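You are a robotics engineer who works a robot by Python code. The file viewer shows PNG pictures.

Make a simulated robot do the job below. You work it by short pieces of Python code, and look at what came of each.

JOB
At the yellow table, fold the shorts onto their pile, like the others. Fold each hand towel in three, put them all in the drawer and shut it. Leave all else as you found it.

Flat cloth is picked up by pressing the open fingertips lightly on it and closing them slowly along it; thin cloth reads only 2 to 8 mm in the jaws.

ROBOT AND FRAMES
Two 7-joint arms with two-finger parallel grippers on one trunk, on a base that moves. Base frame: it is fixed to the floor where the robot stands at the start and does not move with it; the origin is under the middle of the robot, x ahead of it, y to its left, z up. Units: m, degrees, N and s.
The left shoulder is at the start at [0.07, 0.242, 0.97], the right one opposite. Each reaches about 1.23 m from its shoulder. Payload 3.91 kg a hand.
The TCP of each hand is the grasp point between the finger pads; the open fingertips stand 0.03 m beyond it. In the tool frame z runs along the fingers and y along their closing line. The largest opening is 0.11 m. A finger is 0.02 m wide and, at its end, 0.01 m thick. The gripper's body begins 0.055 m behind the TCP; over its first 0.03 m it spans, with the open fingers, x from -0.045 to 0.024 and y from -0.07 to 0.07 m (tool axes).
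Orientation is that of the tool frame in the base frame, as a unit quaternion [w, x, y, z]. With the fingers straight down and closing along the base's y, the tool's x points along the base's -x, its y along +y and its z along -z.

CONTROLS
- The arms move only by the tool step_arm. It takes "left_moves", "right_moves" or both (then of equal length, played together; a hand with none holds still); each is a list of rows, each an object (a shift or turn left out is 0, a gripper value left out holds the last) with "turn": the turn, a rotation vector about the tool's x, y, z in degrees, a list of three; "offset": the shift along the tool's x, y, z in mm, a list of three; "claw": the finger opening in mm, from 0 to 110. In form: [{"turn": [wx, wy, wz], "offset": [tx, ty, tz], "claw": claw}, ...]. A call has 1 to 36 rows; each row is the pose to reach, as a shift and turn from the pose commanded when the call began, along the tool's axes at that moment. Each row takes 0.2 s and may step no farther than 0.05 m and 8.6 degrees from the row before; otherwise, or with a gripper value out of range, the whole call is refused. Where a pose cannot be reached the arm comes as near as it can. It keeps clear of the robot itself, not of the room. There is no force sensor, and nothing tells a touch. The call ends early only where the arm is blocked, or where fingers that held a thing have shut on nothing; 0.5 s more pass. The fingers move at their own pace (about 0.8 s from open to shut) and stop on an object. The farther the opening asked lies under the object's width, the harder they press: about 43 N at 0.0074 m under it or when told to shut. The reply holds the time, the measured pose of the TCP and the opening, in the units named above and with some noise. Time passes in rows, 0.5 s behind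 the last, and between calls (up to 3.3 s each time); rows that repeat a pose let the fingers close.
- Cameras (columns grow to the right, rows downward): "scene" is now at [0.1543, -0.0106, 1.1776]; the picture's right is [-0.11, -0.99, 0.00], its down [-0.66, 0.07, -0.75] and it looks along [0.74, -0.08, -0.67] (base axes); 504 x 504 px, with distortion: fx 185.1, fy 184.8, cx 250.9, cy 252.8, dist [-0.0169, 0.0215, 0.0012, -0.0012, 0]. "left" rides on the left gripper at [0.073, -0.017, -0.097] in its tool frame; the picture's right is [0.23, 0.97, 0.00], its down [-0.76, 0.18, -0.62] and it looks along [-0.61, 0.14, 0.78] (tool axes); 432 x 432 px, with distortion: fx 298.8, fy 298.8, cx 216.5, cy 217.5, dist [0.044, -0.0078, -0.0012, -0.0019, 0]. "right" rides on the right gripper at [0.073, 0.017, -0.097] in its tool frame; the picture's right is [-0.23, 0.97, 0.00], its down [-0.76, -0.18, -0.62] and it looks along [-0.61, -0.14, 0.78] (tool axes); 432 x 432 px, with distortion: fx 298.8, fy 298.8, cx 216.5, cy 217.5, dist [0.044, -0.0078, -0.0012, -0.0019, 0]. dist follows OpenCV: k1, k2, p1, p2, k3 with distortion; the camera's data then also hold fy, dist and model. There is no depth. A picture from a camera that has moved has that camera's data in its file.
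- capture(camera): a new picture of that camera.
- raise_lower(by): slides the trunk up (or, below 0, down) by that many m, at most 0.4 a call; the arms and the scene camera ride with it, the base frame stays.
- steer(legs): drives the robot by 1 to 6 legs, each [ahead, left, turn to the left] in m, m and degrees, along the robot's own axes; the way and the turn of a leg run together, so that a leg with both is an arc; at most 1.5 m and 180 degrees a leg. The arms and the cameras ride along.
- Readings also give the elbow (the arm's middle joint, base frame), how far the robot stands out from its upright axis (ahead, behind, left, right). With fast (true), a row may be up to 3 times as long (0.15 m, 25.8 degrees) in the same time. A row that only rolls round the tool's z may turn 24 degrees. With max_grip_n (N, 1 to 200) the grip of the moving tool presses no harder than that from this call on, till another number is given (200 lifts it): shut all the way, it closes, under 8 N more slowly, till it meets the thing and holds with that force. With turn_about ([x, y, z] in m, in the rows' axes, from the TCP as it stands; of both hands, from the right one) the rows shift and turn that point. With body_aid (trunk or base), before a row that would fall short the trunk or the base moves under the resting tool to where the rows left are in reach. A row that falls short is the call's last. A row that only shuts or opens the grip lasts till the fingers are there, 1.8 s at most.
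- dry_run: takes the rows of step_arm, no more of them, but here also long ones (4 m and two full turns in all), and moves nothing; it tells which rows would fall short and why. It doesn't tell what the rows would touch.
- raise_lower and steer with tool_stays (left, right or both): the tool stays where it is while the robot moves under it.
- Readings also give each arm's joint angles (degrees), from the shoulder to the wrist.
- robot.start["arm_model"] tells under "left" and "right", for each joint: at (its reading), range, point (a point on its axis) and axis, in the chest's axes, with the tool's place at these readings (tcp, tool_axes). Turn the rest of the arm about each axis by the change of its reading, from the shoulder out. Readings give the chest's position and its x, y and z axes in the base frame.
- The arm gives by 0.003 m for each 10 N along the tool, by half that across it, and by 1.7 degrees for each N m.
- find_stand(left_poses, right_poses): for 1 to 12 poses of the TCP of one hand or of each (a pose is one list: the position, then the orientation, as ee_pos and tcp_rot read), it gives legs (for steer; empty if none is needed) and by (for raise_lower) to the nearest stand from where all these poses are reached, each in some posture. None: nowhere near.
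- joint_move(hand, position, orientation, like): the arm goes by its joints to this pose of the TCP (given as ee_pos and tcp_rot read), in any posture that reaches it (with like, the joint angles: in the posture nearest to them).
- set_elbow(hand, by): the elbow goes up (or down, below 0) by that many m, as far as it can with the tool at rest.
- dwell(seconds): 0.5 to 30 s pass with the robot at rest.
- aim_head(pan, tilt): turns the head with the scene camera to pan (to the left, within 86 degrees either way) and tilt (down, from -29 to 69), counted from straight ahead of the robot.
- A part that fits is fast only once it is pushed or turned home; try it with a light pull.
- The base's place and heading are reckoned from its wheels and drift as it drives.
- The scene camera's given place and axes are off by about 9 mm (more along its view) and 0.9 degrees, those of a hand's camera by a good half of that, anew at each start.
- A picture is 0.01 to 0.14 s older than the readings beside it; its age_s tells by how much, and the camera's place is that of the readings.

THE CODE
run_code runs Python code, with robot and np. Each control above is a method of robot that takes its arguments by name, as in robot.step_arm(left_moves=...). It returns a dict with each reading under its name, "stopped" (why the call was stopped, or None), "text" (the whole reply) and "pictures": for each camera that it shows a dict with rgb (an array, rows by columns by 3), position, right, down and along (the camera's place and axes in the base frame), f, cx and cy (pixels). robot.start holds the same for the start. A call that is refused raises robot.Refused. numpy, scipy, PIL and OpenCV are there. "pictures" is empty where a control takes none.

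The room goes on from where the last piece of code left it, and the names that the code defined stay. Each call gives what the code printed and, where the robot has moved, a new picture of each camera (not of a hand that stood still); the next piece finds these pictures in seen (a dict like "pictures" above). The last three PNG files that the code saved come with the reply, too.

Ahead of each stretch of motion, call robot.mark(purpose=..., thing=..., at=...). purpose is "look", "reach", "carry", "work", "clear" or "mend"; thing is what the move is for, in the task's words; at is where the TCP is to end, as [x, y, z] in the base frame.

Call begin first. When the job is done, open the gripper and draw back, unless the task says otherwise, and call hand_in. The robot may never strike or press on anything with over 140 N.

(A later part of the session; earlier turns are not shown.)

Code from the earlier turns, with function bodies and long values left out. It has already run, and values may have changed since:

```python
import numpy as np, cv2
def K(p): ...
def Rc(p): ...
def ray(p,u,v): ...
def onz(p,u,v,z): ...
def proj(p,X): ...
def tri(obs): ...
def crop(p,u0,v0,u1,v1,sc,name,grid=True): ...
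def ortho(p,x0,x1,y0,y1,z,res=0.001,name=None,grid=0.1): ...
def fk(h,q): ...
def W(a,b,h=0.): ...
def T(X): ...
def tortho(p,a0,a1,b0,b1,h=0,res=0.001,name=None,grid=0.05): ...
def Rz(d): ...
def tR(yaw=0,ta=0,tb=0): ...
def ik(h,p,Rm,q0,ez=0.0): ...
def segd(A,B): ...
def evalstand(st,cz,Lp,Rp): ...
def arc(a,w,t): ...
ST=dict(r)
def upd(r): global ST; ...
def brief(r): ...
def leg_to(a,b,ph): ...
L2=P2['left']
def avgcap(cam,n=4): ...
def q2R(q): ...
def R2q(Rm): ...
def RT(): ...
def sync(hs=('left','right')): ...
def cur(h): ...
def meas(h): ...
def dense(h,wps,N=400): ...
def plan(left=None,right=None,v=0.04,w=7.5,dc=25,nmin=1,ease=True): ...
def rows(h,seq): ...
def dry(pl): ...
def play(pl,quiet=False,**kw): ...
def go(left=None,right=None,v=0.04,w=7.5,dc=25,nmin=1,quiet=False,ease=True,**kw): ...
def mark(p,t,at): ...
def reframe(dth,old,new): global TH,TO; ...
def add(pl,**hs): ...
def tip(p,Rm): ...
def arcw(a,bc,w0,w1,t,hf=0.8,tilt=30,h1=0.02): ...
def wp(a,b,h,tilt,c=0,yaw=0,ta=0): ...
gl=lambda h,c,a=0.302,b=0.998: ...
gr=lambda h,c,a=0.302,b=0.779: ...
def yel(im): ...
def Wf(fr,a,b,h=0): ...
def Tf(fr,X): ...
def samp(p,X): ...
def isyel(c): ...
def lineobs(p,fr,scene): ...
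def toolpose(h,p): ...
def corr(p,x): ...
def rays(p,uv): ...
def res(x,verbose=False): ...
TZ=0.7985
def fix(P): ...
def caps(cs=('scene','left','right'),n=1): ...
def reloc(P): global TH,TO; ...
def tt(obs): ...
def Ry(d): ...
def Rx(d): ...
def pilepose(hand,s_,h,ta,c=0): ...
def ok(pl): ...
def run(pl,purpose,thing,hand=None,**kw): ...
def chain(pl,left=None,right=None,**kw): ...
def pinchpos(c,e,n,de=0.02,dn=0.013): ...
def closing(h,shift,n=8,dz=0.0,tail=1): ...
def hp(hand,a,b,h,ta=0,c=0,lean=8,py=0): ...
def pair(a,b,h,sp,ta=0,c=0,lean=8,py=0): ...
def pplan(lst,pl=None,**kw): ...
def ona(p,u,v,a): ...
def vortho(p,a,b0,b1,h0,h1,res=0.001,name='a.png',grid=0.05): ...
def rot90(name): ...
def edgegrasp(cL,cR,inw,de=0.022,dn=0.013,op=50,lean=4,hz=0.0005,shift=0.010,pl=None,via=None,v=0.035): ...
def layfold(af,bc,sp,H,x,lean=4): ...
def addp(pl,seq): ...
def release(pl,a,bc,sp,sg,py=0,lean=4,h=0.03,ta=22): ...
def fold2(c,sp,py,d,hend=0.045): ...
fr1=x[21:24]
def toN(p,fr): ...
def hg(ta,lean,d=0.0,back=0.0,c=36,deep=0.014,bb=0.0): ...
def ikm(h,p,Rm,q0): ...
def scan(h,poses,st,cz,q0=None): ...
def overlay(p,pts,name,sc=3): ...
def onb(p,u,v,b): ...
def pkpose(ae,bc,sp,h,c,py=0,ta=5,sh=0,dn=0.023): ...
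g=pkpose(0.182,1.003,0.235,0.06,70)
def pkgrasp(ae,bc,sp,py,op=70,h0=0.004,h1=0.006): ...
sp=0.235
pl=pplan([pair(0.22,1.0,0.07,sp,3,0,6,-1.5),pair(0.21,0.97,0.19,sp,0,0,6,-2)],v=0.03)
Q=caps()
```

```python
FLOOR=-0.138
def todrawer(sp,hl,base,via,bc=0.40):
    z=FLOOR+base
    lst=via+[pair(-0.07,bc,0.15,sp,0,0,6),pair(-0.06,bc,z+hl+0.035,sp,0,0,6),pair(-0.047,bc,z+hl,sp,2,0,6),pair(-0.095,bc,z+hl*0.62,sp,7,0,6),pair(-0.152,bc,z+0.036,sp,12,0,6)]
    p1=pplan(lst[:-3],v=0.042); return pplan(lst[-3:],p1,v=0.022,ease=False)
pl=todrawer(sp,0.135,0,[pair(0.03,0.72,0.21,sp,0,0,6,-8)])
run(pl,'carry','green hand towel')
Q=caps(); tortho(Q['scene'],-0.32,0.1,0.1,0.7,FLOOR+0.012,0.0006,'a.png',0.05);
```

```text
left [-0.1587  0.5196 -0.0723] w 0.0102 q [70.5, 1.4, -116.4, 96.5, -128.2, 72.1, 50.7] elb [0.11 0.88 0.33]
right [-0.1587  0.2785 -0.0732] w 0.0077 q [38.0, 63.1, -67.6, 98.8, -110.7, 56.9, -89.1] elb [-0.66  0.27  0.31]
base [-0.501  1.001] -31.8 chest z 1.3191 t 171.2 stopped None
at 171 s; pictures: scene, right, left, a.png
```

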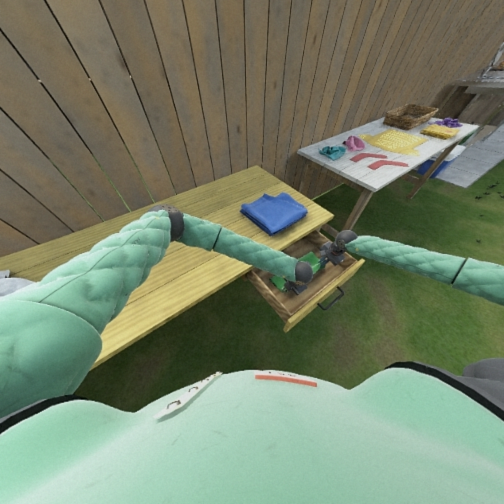

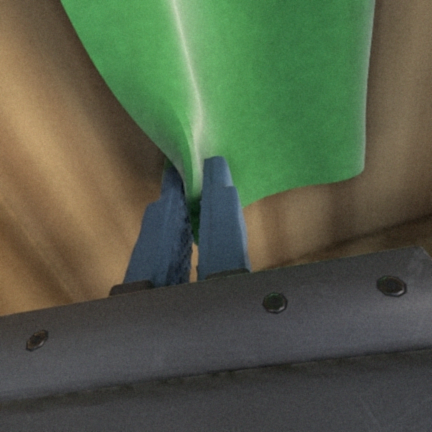

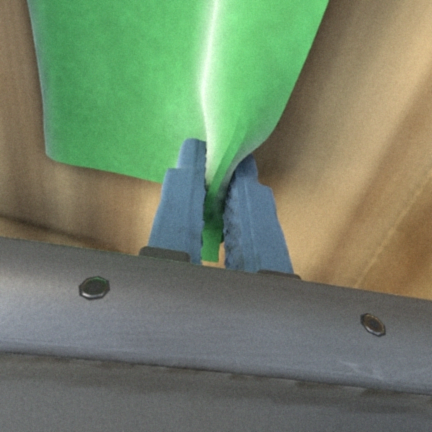

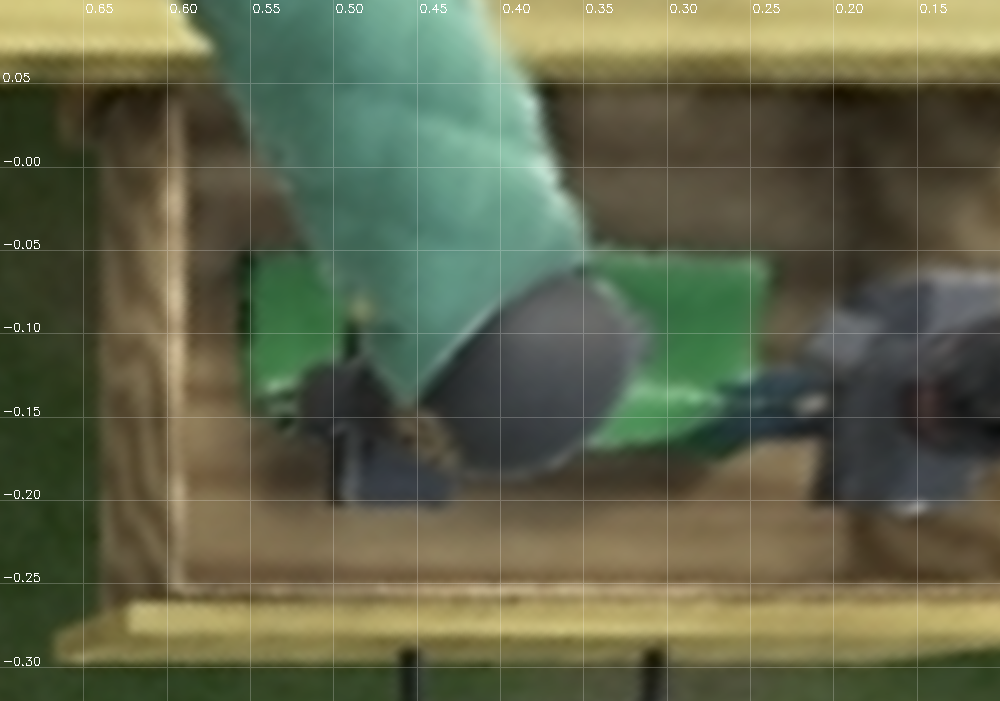

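```python
def outofdrawer(sp,base,a0=-0.152,bc=0.40):
    z=FLOOR+base
    pl=addp({},[pair(a0+d,bc,z+h,sp,t,c,6) for d,h,t,c in[(-0.003,0.037,12,22),(-0.010,0.044,12,42),(-0.023,0.058,13,56),(-0.036,0.08,13,60),(-0.042,0.11,10,60)]])
    return pl
pl=outofdrawer(sp,0)
chain(pl,left=[hp('left',-0.12,0.56,0.10,4,55,6,-5),hp('left',0.17,0.83,0.27,0,50,0,-32)],right=[hp('right',-0.14,0.30,0.10,4,55,6,-5),hp('right',-0.03,0.42,0.27,0,50,0,-32)],v=0.047)
run(pl,'clear','green hand towel')
Q=caps(); tortho(Q['scene'],-0.32,0.1,0.1,0.7,FLOOR+0.015,0.0006,'a.png',0.05); crop(Q['scene'],240,220,380,340,8,'b.png')
```

```text
left [0.169  0.8292 0.3003] w 0.0508 q [98.5, 53.0, -102.9, 121.1, -89.2, 81.7, -22.6] elb [0.2  1.33 0.56]
right [-0.0308  0.4192  0.3002] w 0.0508 q [66.2, 51.1, -62.9, 114.7, -100.7, 102.9, -31.3] elb [-0.49  0.24  0.39]
base [-0.501  1.001] -31.8 chest z 1.3186 t 176.2 stopped None
at 176 s; pictures: scene, right, left, a.png, b.png
```

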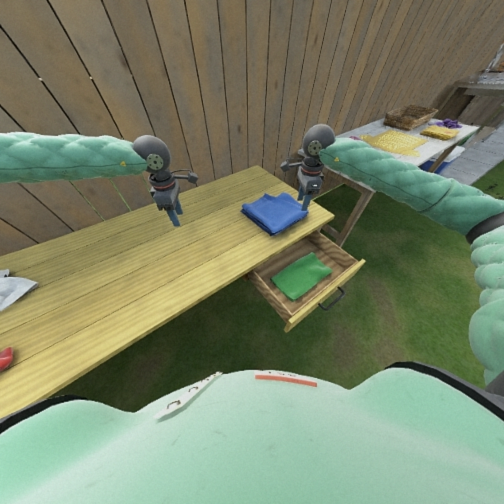

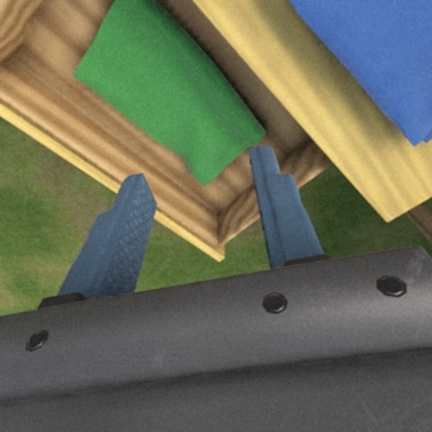

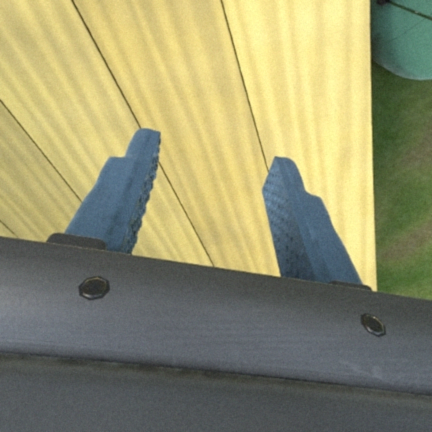

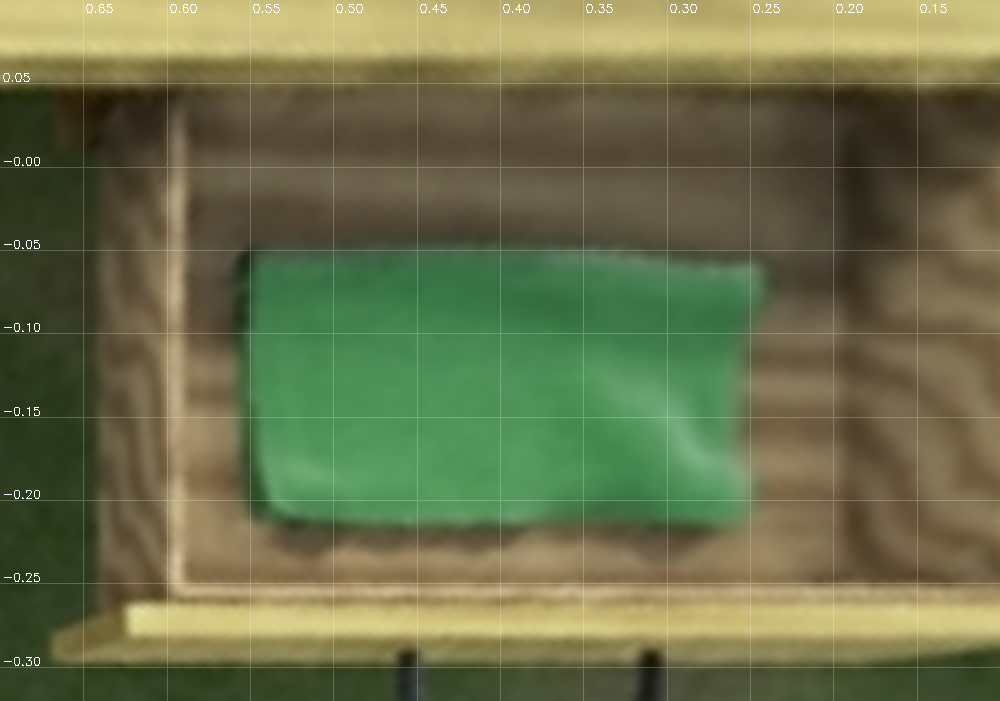

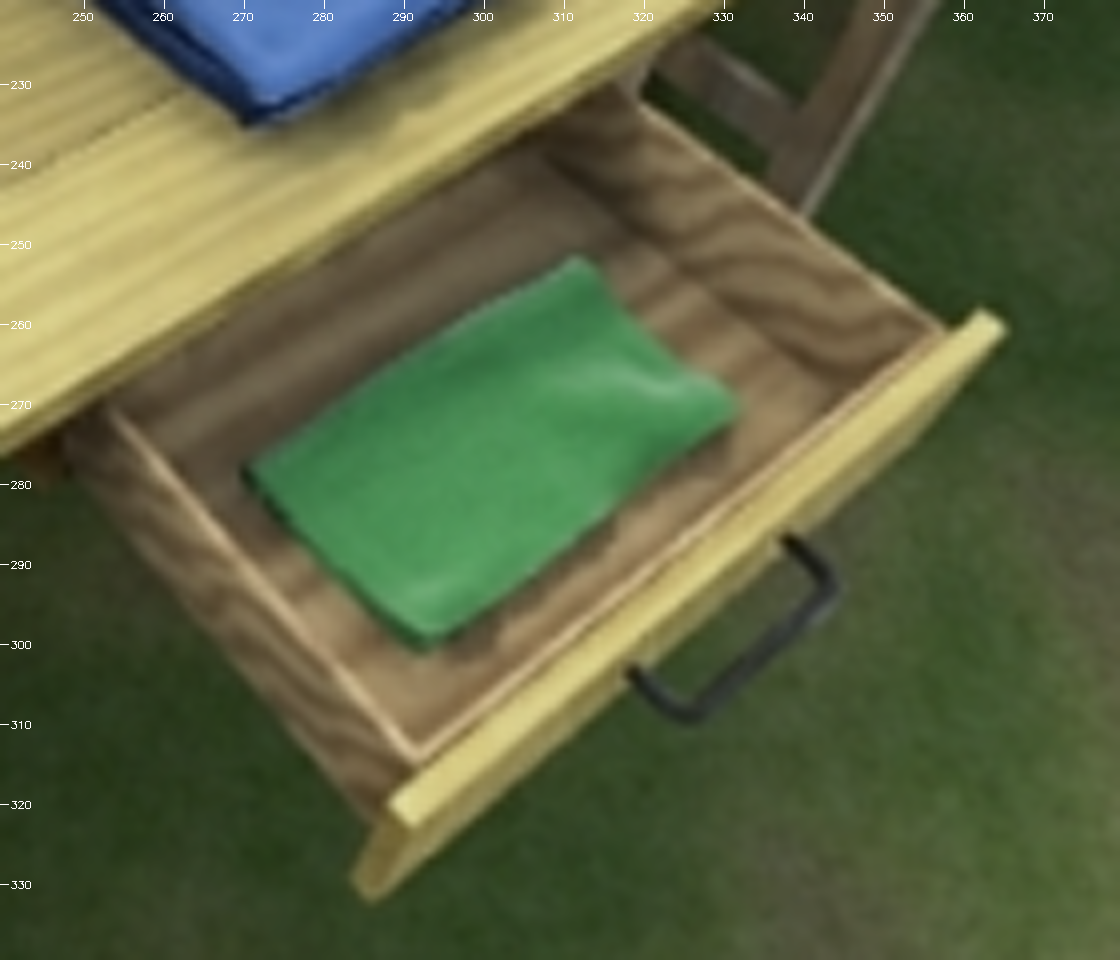

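```python
crop(Q['right'],50,0,300,220,5,'c.png')
lg=leg_to(-0.45,1.36,0); print(lg)
mark('reach','white hand towel',[0.21,1.57,0.30])
r=upd(robot.steer(legs=[lg])); sync()
Q=caps(n=3); reloc(Q); brief(ST); W0=Q
tortho(Q['scene'],0.0,0.74,1.2,1.95,0.02,0.0007,'a.png',0.05);
tortho(Q['left'],0.0,0.74,1.2,1.95,0.02,0.0007,'b.png',0.05);
```

```text
[-0.050250354380017855, 0.36370178453429103, 31.8371626479693]
reloc 82 15 dth 0.15 dO [-0.0003 -0.0013]
left [0.2142 1.5677 0.3008] w 0.0508 q [98.5, 52.8, -102.9, 121.0, -89.2, 81.9, -22.5] elb [-0.02  2.01  0.57]
right [0.2583 1.1141 0.2993] w 0.0508 q [66.1, 51.2, -62.9, 114.8, -100.7, 102.9, -31.3] elb [-0.04  0.72  0.39]
base [-0.445  1.367] -0.5 chest z 1.3186 t 178.9 stopped None
at 179 s; pictures: scene, right, left, c.png, a.png, b.png
```

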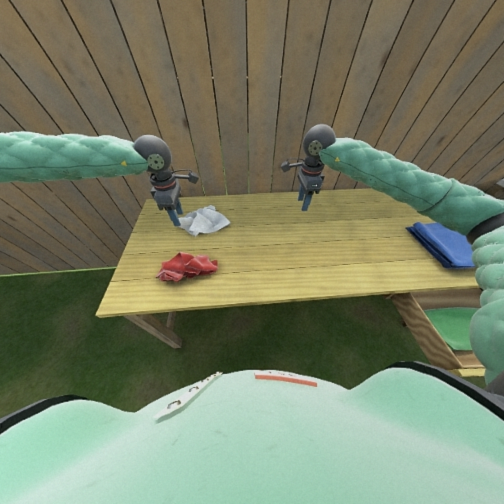

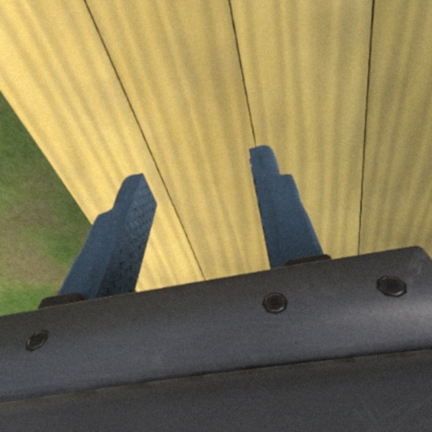

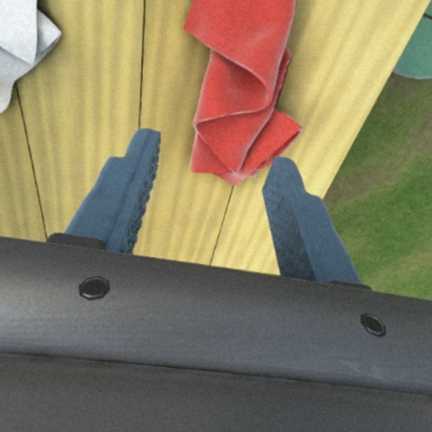

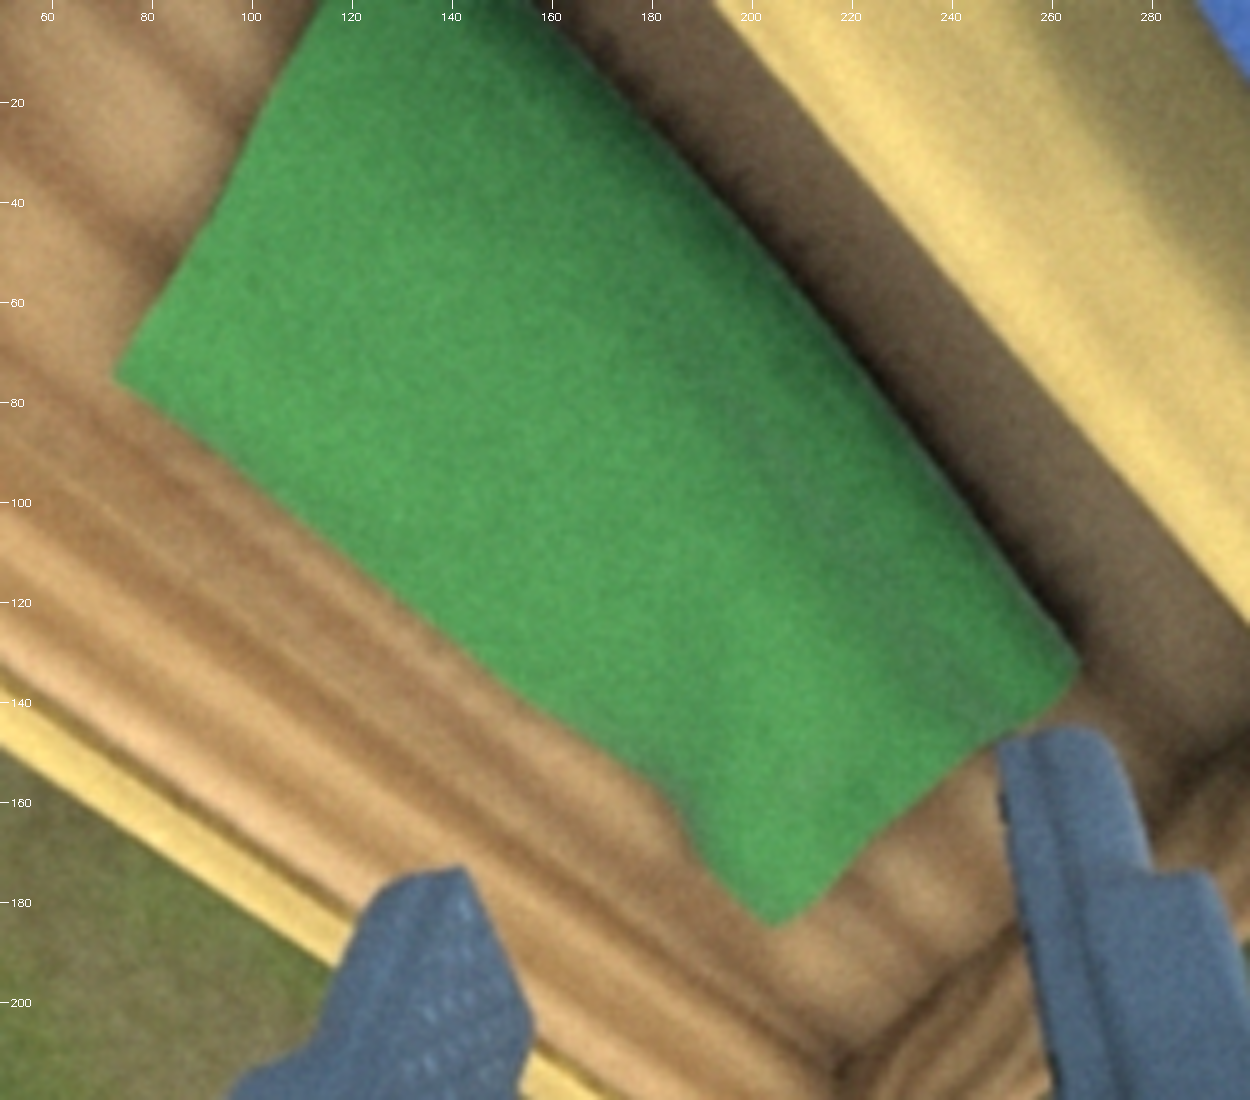

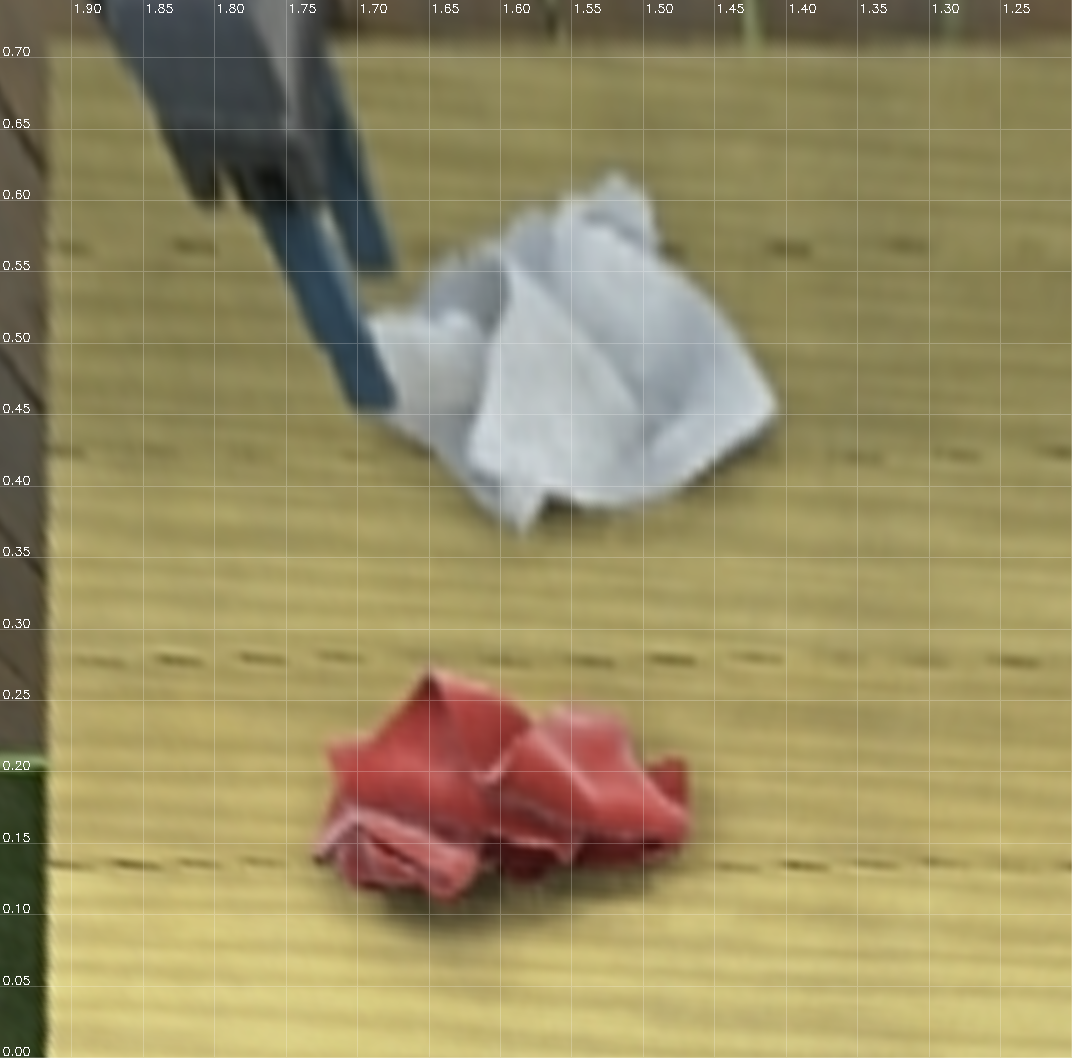

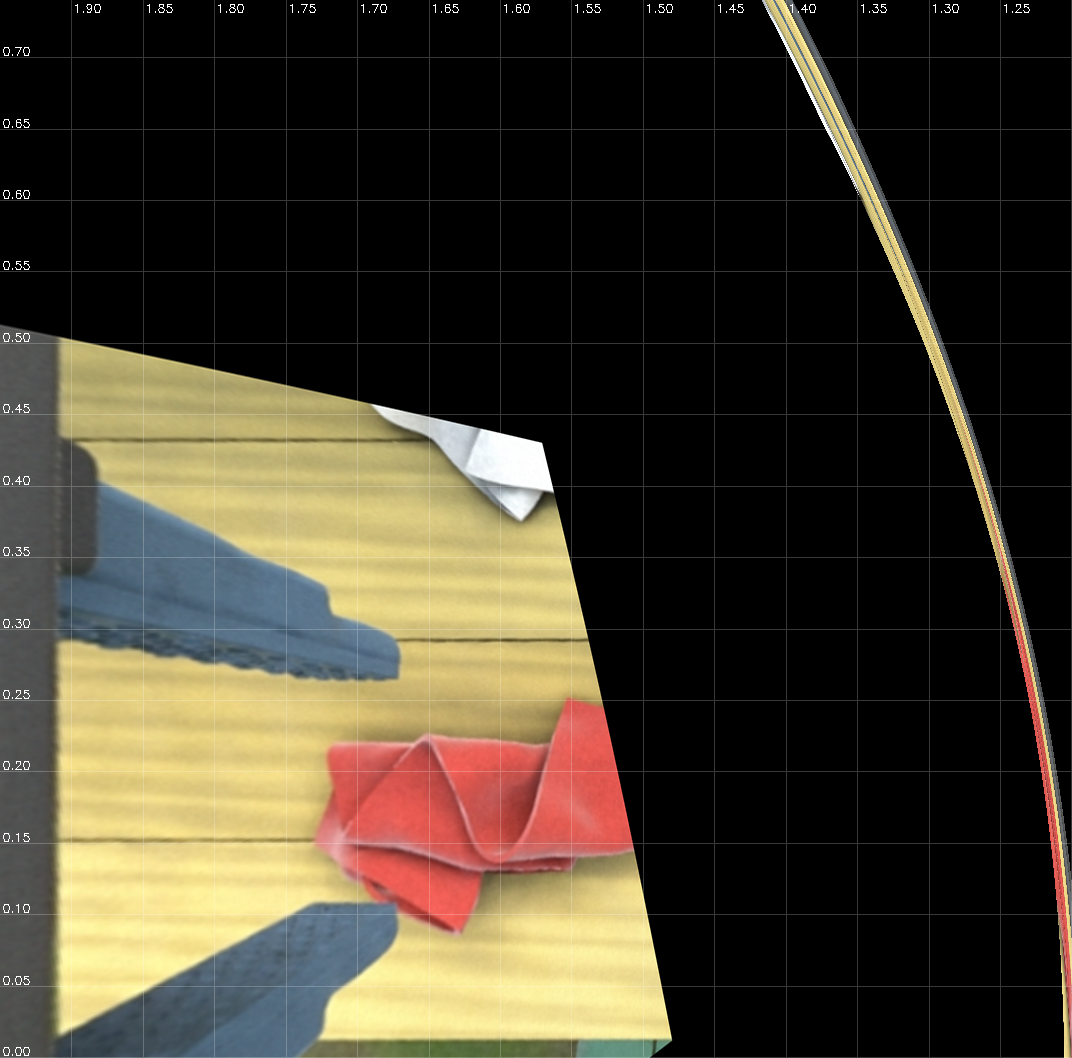

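```python
L2n=toN(fix({'left':L2})['left'],fr1)
crop(L2n,180,130,350,260,7,'a.png'); crop(W0['scene'],165,195,240,245,16,'b.png'); crop(W0['left'],0,0,110,130,8,'c.png')
```

```text
at 179 s; pictures: a.png, b.png, c.png
```

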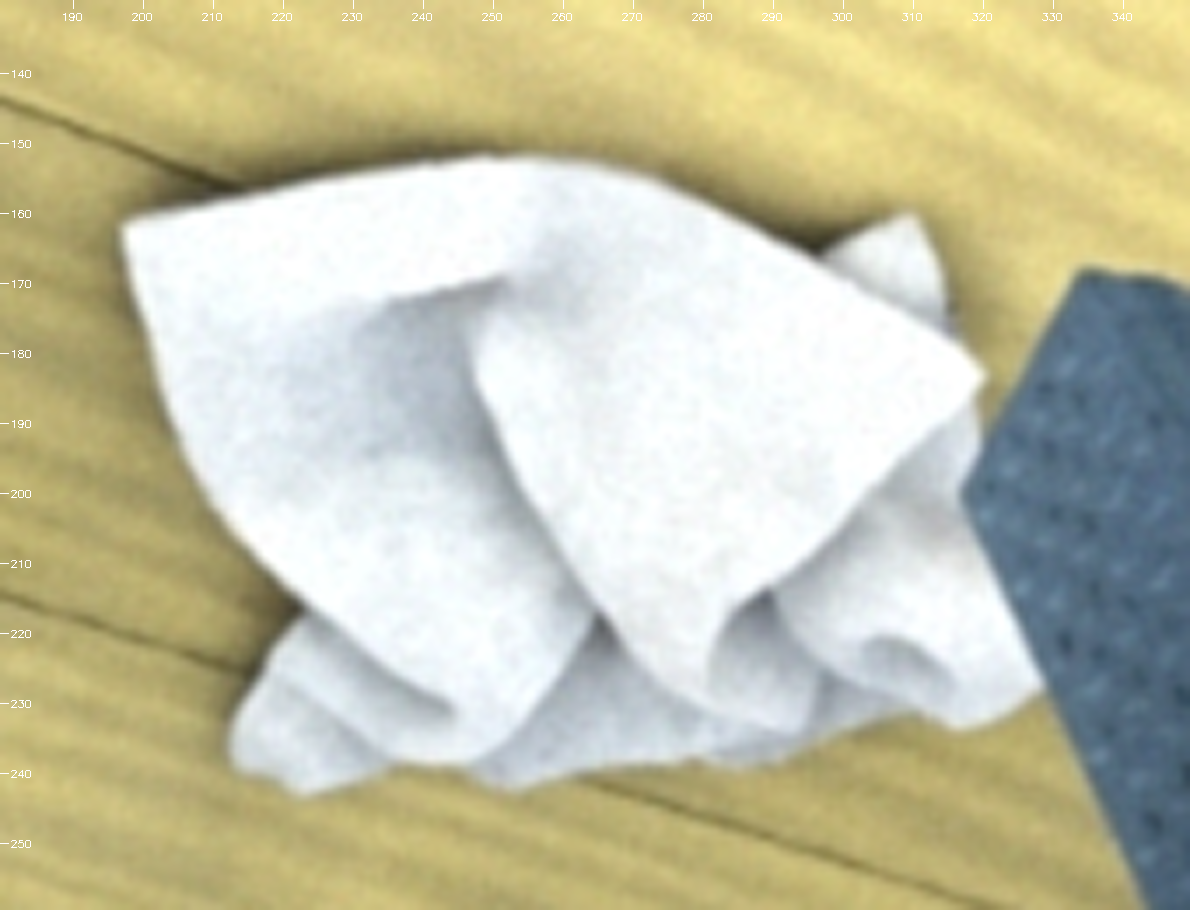

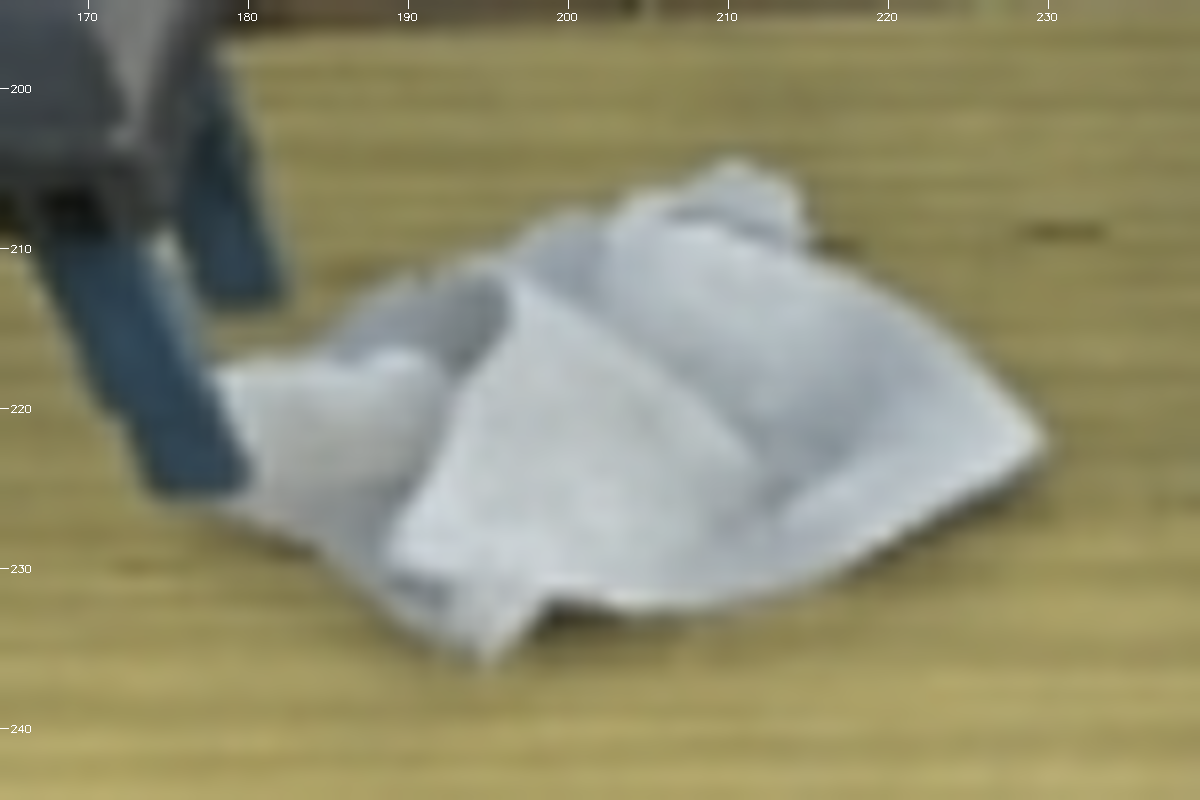

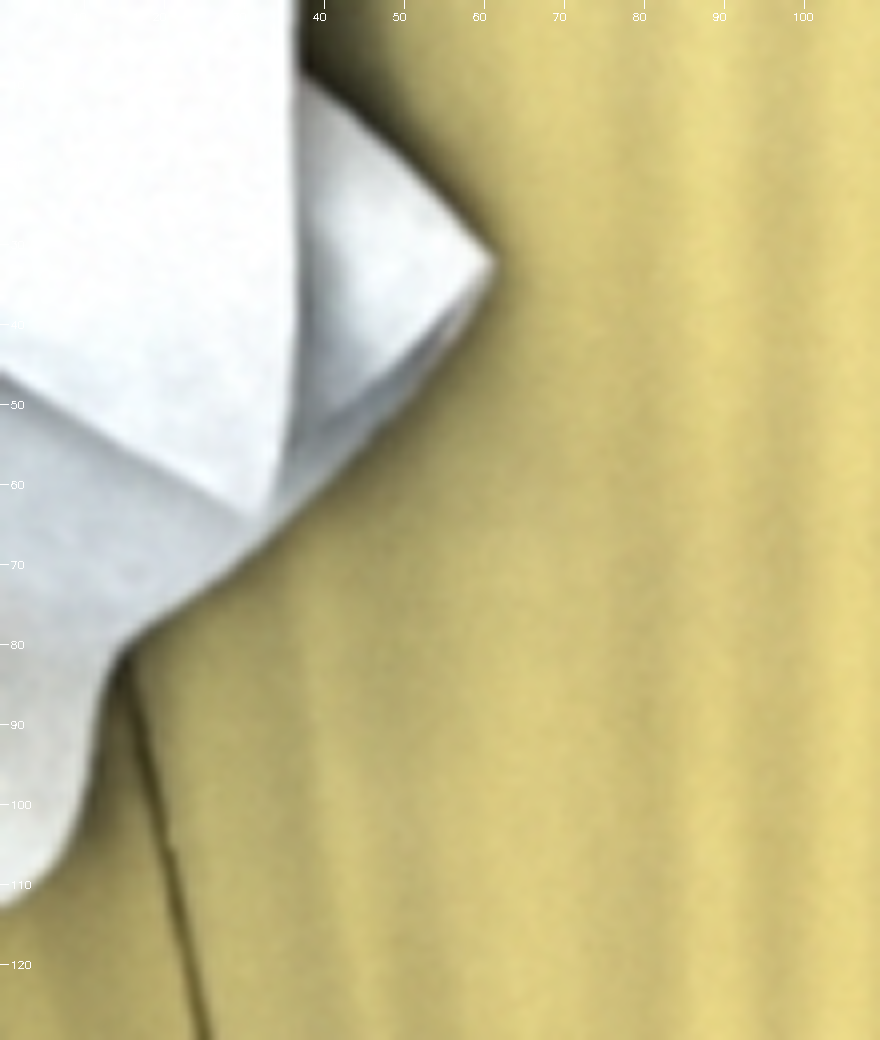

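```python
print('A',tt([(L2n,197,162),(W0['scene'],229.8,222)]))
print('B',tt([(L2n,320.5,183.5),(W0['scene'],188.5,229.7),(W0['left'],32,64.5)]))
print('C',tt([(L2n,310,160),(W0['scene'],195,236),(W0['left'],61.5,32)]))
print('peak',tt([(L2n,281,226),(W0['scene'],196.5,211.8)]))
for h in (0.005,0.02): print([np.round(T(onz(L2n,*uv,TZ+h)),3) for uv in [(197,162),(225,155),(255,151.5),(290,164),(320.5,183.5),(208,200)]])
```

```text
A (array([0.454, 1.404, 0.021]), [array([1. , 0.6]), array([0.4, 0.1])])
B (array([0.406, 1.62 , 0.029]), [array([0.3, 0.4]), array([-0.1,  0.1]), array([-0.2, -1.5])])
C (array([0.382, 1.589, 0.005]), [array([ 0.3, -0. ]), array([0.1, 0. ]), array([-0.4,  0.2])])
peak (array([0.484, 1.575, 0.08 ]), [array([-0.1, -0.2]), array([-0.1, -0. ])])
[array([0.462, 1.405, 0.005]), array([0.43 , 1.445, 0.005]), array([0.404, 1.491, 0.005]), array([0.402, 1.56 , 0.005]), array([0.416, 1.634, 0.005]), array([0.531, 1.453, 0.005])]
[array([0.454, 1.403, 0.02 ]), array([0.424, 1.442, 0.02 ]), array([0.398, 1.486, 0.02 ]), array([0.396, 1.553, 0.02 ]), array([0.409, 1.625, 0.02 ]), array([0.521, 1.45 , 0.02 ])]
at 179 s; pictures: none, as the robot has not moved
```

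```python
pl=plan(left=[hp('left',0.30,1.605,0.15,30,36,4,-6),hp('left',0.365,1.605,0.06,55,32,4,-10)],
        right=[hp('right',0.40,1.34,0.17,0,50,6,22),hp('right',0.451,1.429,0.075,0,50,8,37.6)],v=0.04)
run(pl,'reach','white hand towel')
Q=caps(n=3); W1=Q
crop(Q['left'],0,0,432,300,3,'a.png'); crop(Q['right'],0,0,432,300,3,'b.png')
```

```text
left [0.341  1.6133 0.0768] w 0.0325 q [24.7, 48.0, -44.6, 111.8, -164.3, 47.8, -43.1] elb [-0.19  1.99  0.19]
right [0.4523 1.4278 0.1045] w 0.0508 q [66.6, 12.4, -74.4, 67.0, -107.4, 87.8, -77.0] elb [0.12 1.04 0.32]
base [-0.445  1.366] -0.5 chest z 1.3184 t 183.7 stopped None
at 184 s; pictures: scene, right, left, a.png, b.png
```

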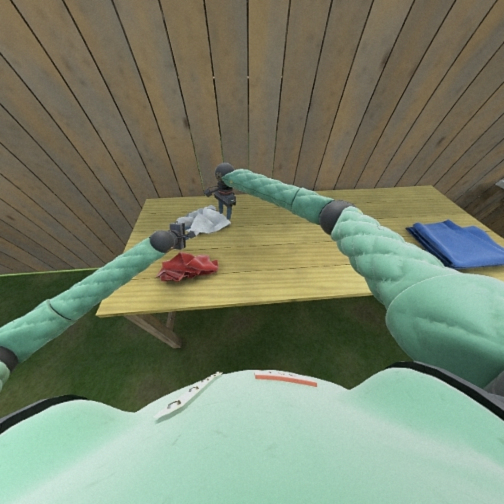

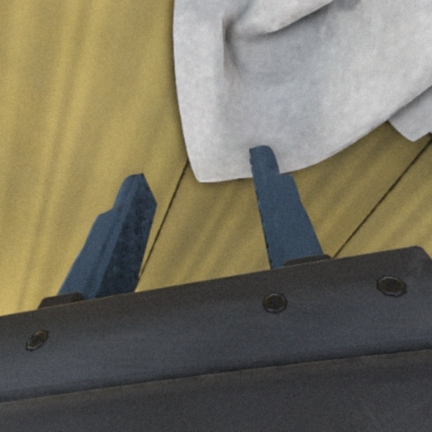

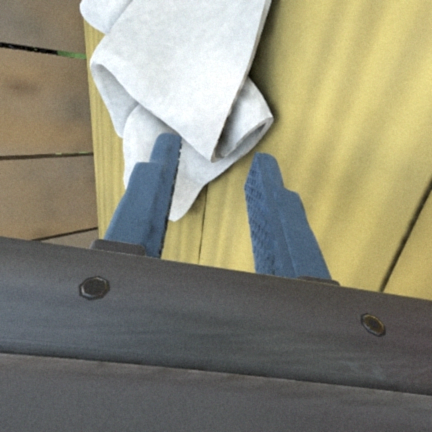

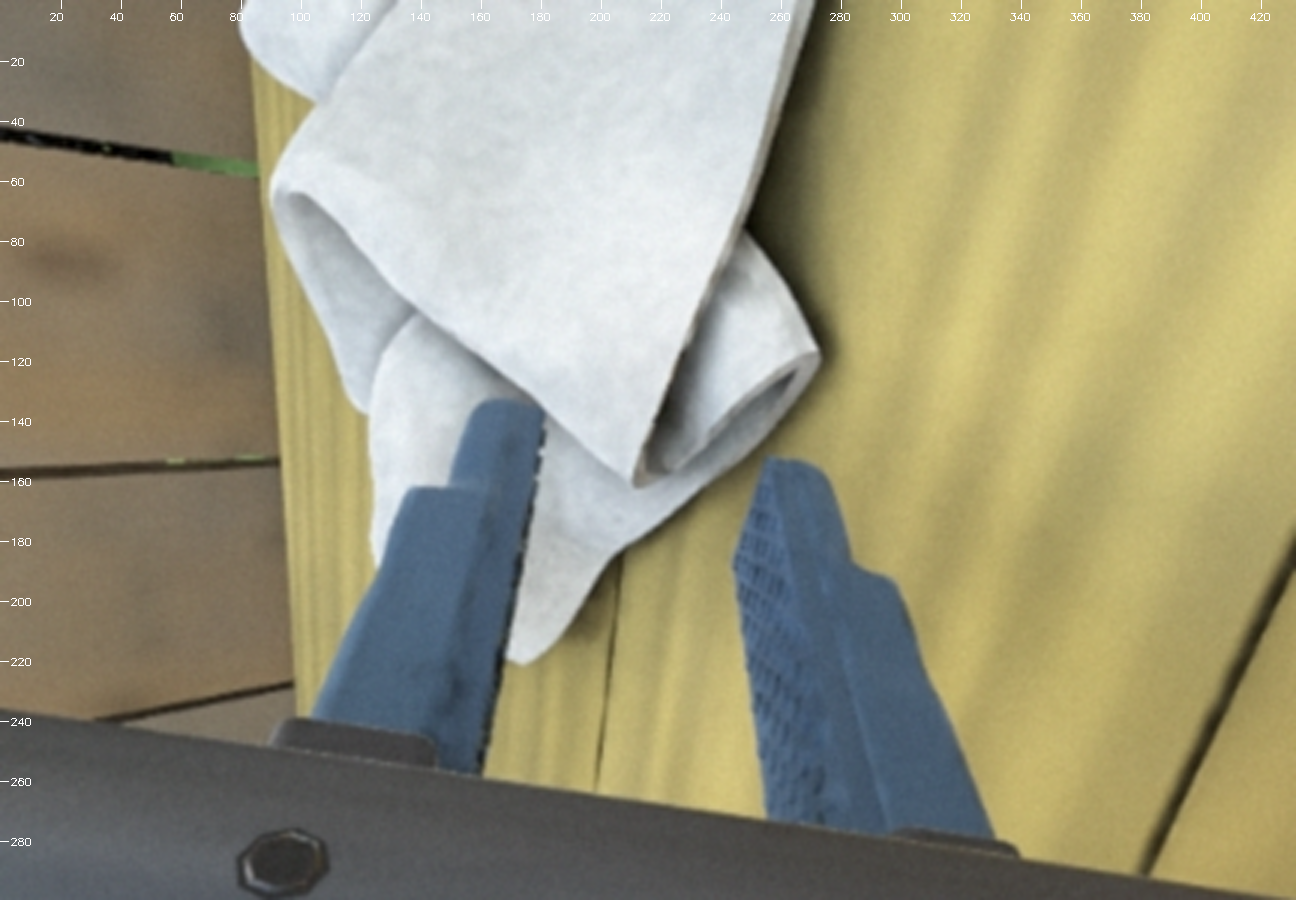

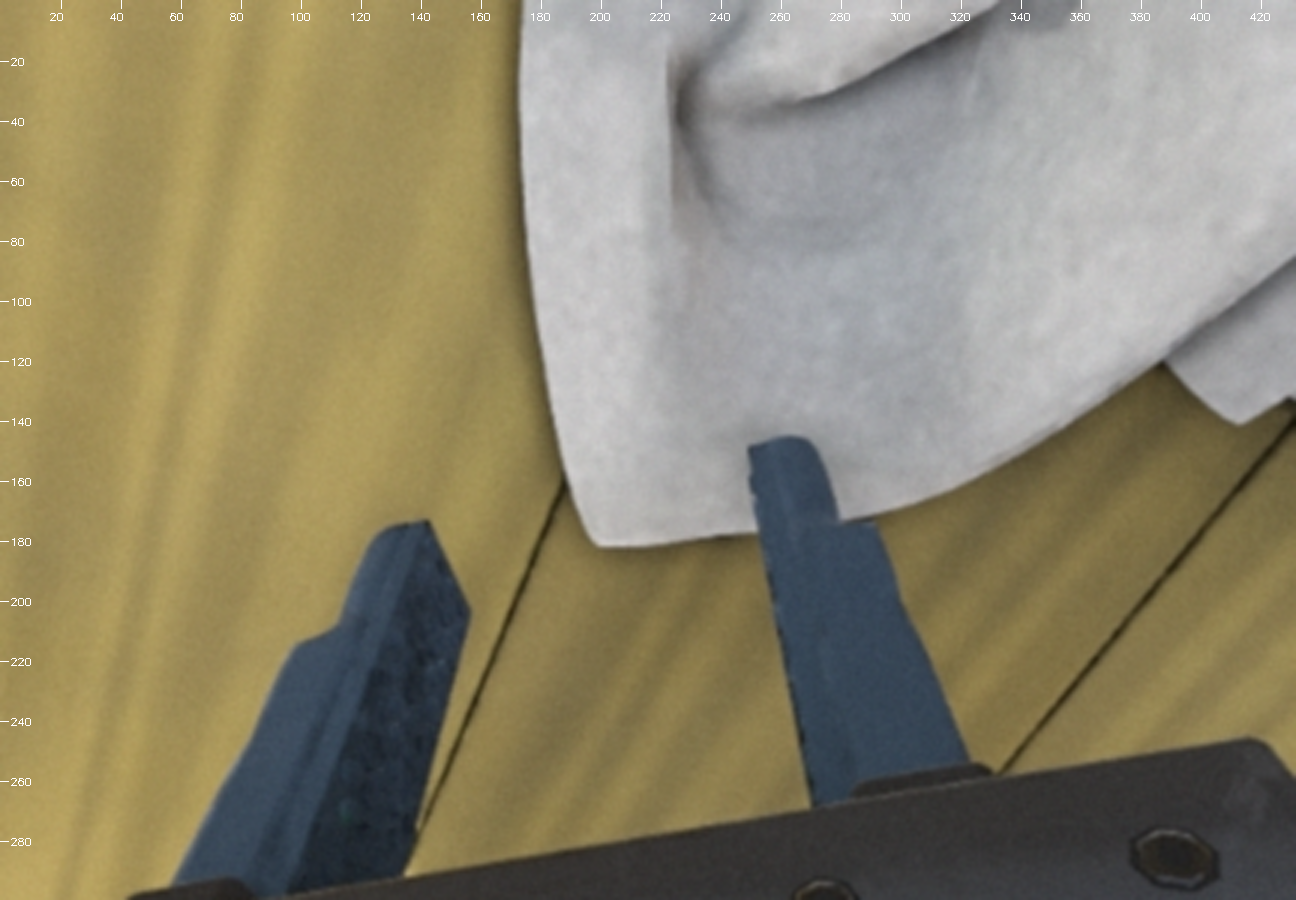

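```python
print('A',tt([(L2n,197,162),(W1['right'],199,181.5)]))
print('B',tt([(L2n,320.5,183.5),(W1['left'],211,161),(W0['left'],32,64.5)]))
print('C',tt([(W1['left'],272.5,118),(W0['left'],61.5,32)]))
print('peak',tt([(L2n,281,228),(W1['left'],92,61)]))
def curve_tri(pa,ca,pb,cb):
    """points of polyline ca (in pa) matched to polyline cb (in pb) by closest rays"""
    cb=np.array(cb,float); t=np.linspace(0,len(cb)-1,200); d=np.stack([np.interp(t,np.arange(len(cb)),cb[:,i]) for i in(0,1)],1)
    rb=rays(pb,d)@Rc(pb).T; rb/=np.linalg.norm(rb,axis=1)[:,None]; out=[]
    for u,v in ca:
        ra=ray(pa,u,v); n=np.cross(ra,rb); e=np.abs(n@(pb['position']-pa['position']))/np.linalg.norm(n,axis=1); i=e.argmin()
        X,_=tri([(pa,u,v),(pb,*d[i])]); out.append(np.r_[np.round(T(X),3),round(e[i]*1000,1)])
    return np.array(out)
print('ridge\n',curve_tri(W0['left'],[(55,39),(47,47),(40,53)],W1['left'],[(270,118),(255,126),(240,139),(225,155),(220,157)]))
print('side edge\n',curve_tri(W1['left'],[(195,146),(180,133),(160,118),(140,102)],L2n,[(320.5,183.5),(312,191),(303,200),(293,210),(284,216),(281,226)]))
print('front edge\n',curve_tri(W1['left'],[(219,135),(229,108),(246,70),(262,20)],L2n,[(320.5,183.5),(314,176),(300,169),(290,164),(272,155),(255,151.5)]))
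```

```text
A (array([0.456, 1.403, 0.016]), [array([ 0.3, -0.2]), array([0.4, 0.7])])
B (array([0.405, 1.62 , 0.03 ]), [array([0.4, 0.4]), array([0.4, 1.5]), array([-0.2, -1.8])])
C (array([0.378, 1.587, 0.012]), [array([ 0.2, -0.5]), array([-0. ,  0.3])])
peak (array([0.49 , 1.577, 0.075]), [array([-1.4, -1.4]), array([-3.3,  4.3])])
ridge
 [[0.382 1.593 0.022 0.   ]
 [0.39  1.602 0.024 0.1  ]
 [0.399 1.61  0.022 0.   ]]
side edge
 [[ 0.525  1.643 -0.04   0.   ]
 [ 0.439  1.609  0.034  0.   ]
 [ 0.518  1.614  0.007  0.   ]
 [ 0.503  1.599  0.033  0.1  ]]
front edge
 [[0.396 1.6   0.034 0.   ]
 [0.395 1.586 0.031 0.2  ]
 [0.397 1.566 0.02  0.1  ]
 [0.397 1.542 0.014 0.2  ]]
at 184 s; pictures: none, as the robot has not moved
```

```python
def single(hand,p,py,inw,op=50,lean=4,hz=0.0005,shift=0.014,hs=(0.04,0.022,0.01,0.004),n=8):
    p=np.array(p); ua=Rz(py)[:2,0]*inw
    seq=[hp(hand,*p,h,0,op,lean,py) for h in list(hs)+[hz,hz]]
    seq+=[hp(hand,*(p+ua*shift*min(i,n)/n),hz,0,op*max(0,1-i/n),lean,py) for i in range(1,n+2)]
    return seq
pl={'right':single('right',(0.453,1.428),37.6,+1,hs=(0.05,0.028,0.012,0.004))}
n=len(pl['right']); pl['left']=plan(left=[hp('left',0.36,1.62,0.14,10,46,4,0)],nmin=n)['left']
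run(pl,'reach','white hand towel','right')
assert ST['right_gripper_width']>0.002
pl=plan(right=[hp('right',0.45,1.42,0.05,0,0,4,34),hp('right',0.39,1.34,0.12,0,0,4,20),hp('right',0.31,1.23,0.10,5,0,4,5),hp('right',0.28,1.17,0.05,8,0,4,0)],v=0.03)
run(pl,'work','white hand towel')
Q=caps(n=3); W2=Q
tortho(Q['scene'],0.1,0.74,1.05,1.8,0.01,0.0007,'a.png',0.05);
```

```text
left [0.3547 1.6244 0.1695] w 0.0453 q [46.3, 43.5, -47.4, 103.4, -122.5, 94.2, -45.9] elb [-0.06  1.96  0.25]
right [0.4648 1.4365 0.0381] w 0.0077 q [65.3, 8.8, -78.1, 59.8, -111.4, 83.3, -78.5] elb [0.12 1.07 0.3 ]
base [-0.445  1.366] -0.5 chest z 1.3186 t 187.1 stopped None
left [0.3551 1.6233 0.1694] w 0.0453 q [46.2, 43.6, -47.3, 103.5, -122.5, 94.1, -46.0] elb [-0.06  1.96  0.26]
right [0.2756 1.1698 0.0799] w 0.0056 q [53.5, 46.3, -71.0, 108.8, -120.9, 82.2, -32.1] elb [-0.05  0.75  0.29]
base [-0.445  1.366] -0.5 chest z 1.3189 t 191.2 stopped None
at 191 s; pictures: scene, right, left, a.png
```

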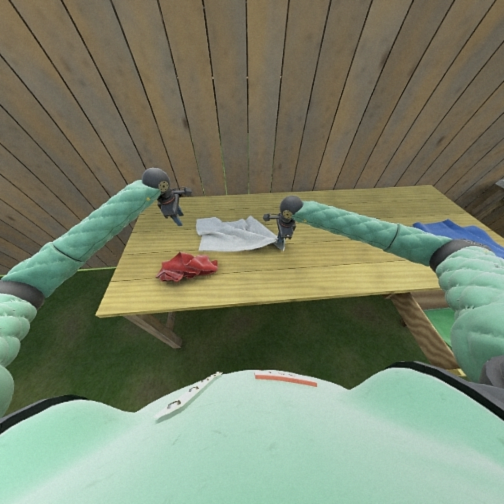

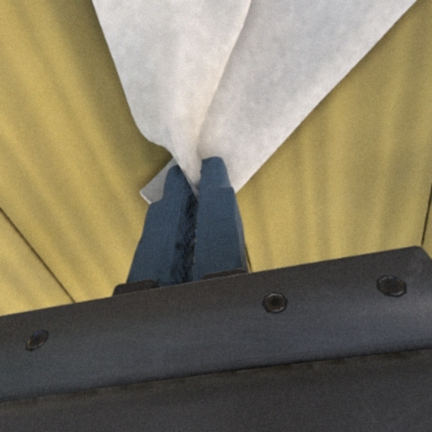

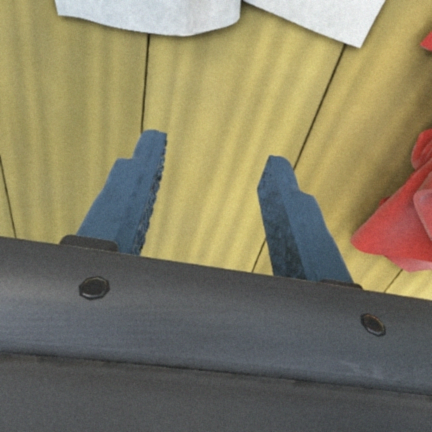

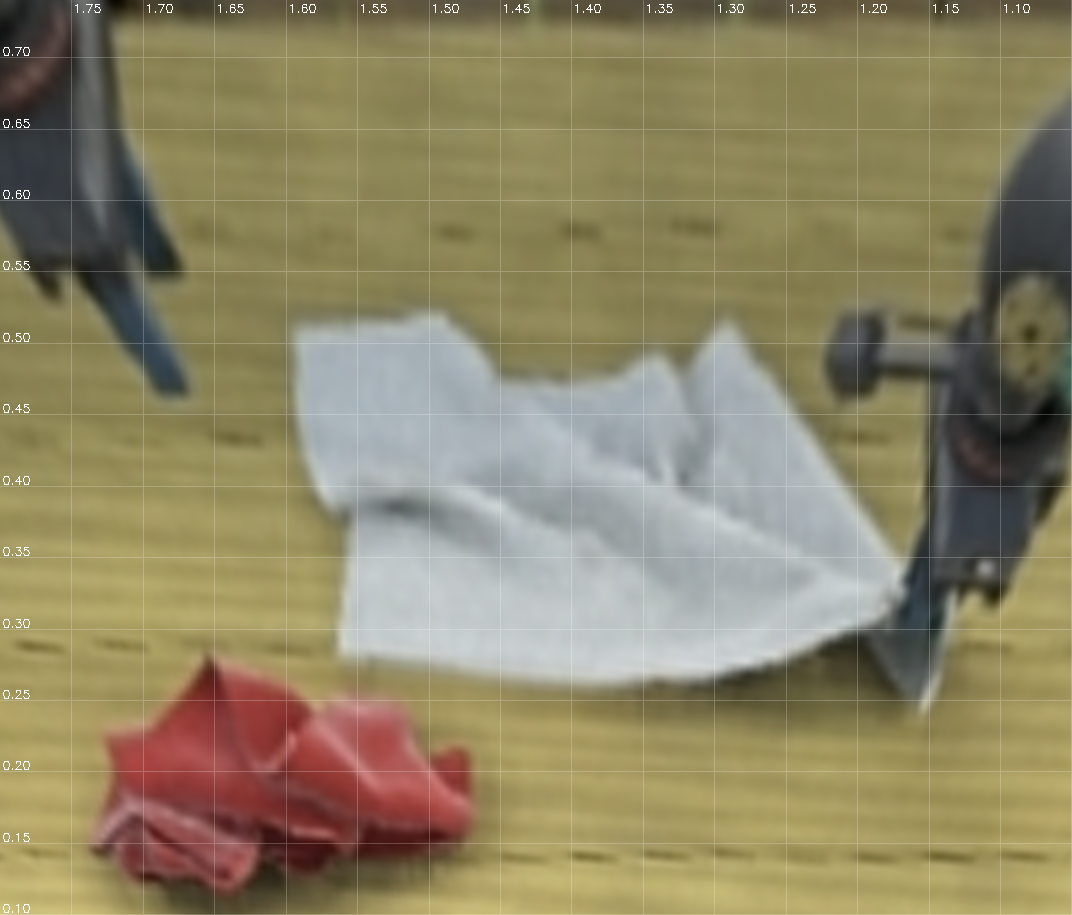

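```python
print(np.round(T(onz(W2['left'],360,47.5,TZ+0.004)),3),np.round(T(onz(W2['left'],57,15,TZ+0.004)),3))
pl=add({},right=[hp('right',0.28,1.17,0.04,8,15,4,0),hp('right',0.278,1.168,0.045,8,35,4,0),hp('right',0.275,1.165,0.065,8,48,4,-2)])
run(pl,'clear','white hand towel',quiet=True)
g=pair(0.40,1.565,0.085,0.19,0,50,14,-82)
pl=plan(left=[hp('left',0.45,1.64,0.14,0,50,10,-45),g[0]],right=[hp('right',0.26,1.36,0.15,0,50,10,-42),g[1]],v=0.04,w=8)
run(pl,'reach','white hand towel')
Q=caps(n=3); W3=Q
tortho(Q['left'],0.42,0.6,1.48,1.68,0.004,0.0003,'a.png',0.02);
tortho(Q['right'],0.2,0.38,1.46,1.66,0.004,0.0003,'b.png',0.02);
tortho(Q['scene'],0.1,0.74,1.05,1.8,0.01,0.0007,'c.png',0.05);
```

```text
[0.286 1.564 0.004] [0.515 1.597 0.004]
left [0.5015 1.5809 0.1142] w 0.0484 q [64.0, 25.7, -62.6, 61.4, -109.2, 101.9, -140.6] elb [0.09 1.81 0.32]
right [0.2981 1.5533 0.1145] w 0.0484 q [54.7, 7.5, -70.3, 91.8, -139.0, 96.5, 63.2] elb [0.07 1.08 0.22]
base [-0.445  1.366] -0.5 chest z 1.3181 t 195.5 stopped None
at 195 s; pictures: scene, right, left, a.png, b.png, c.png
```

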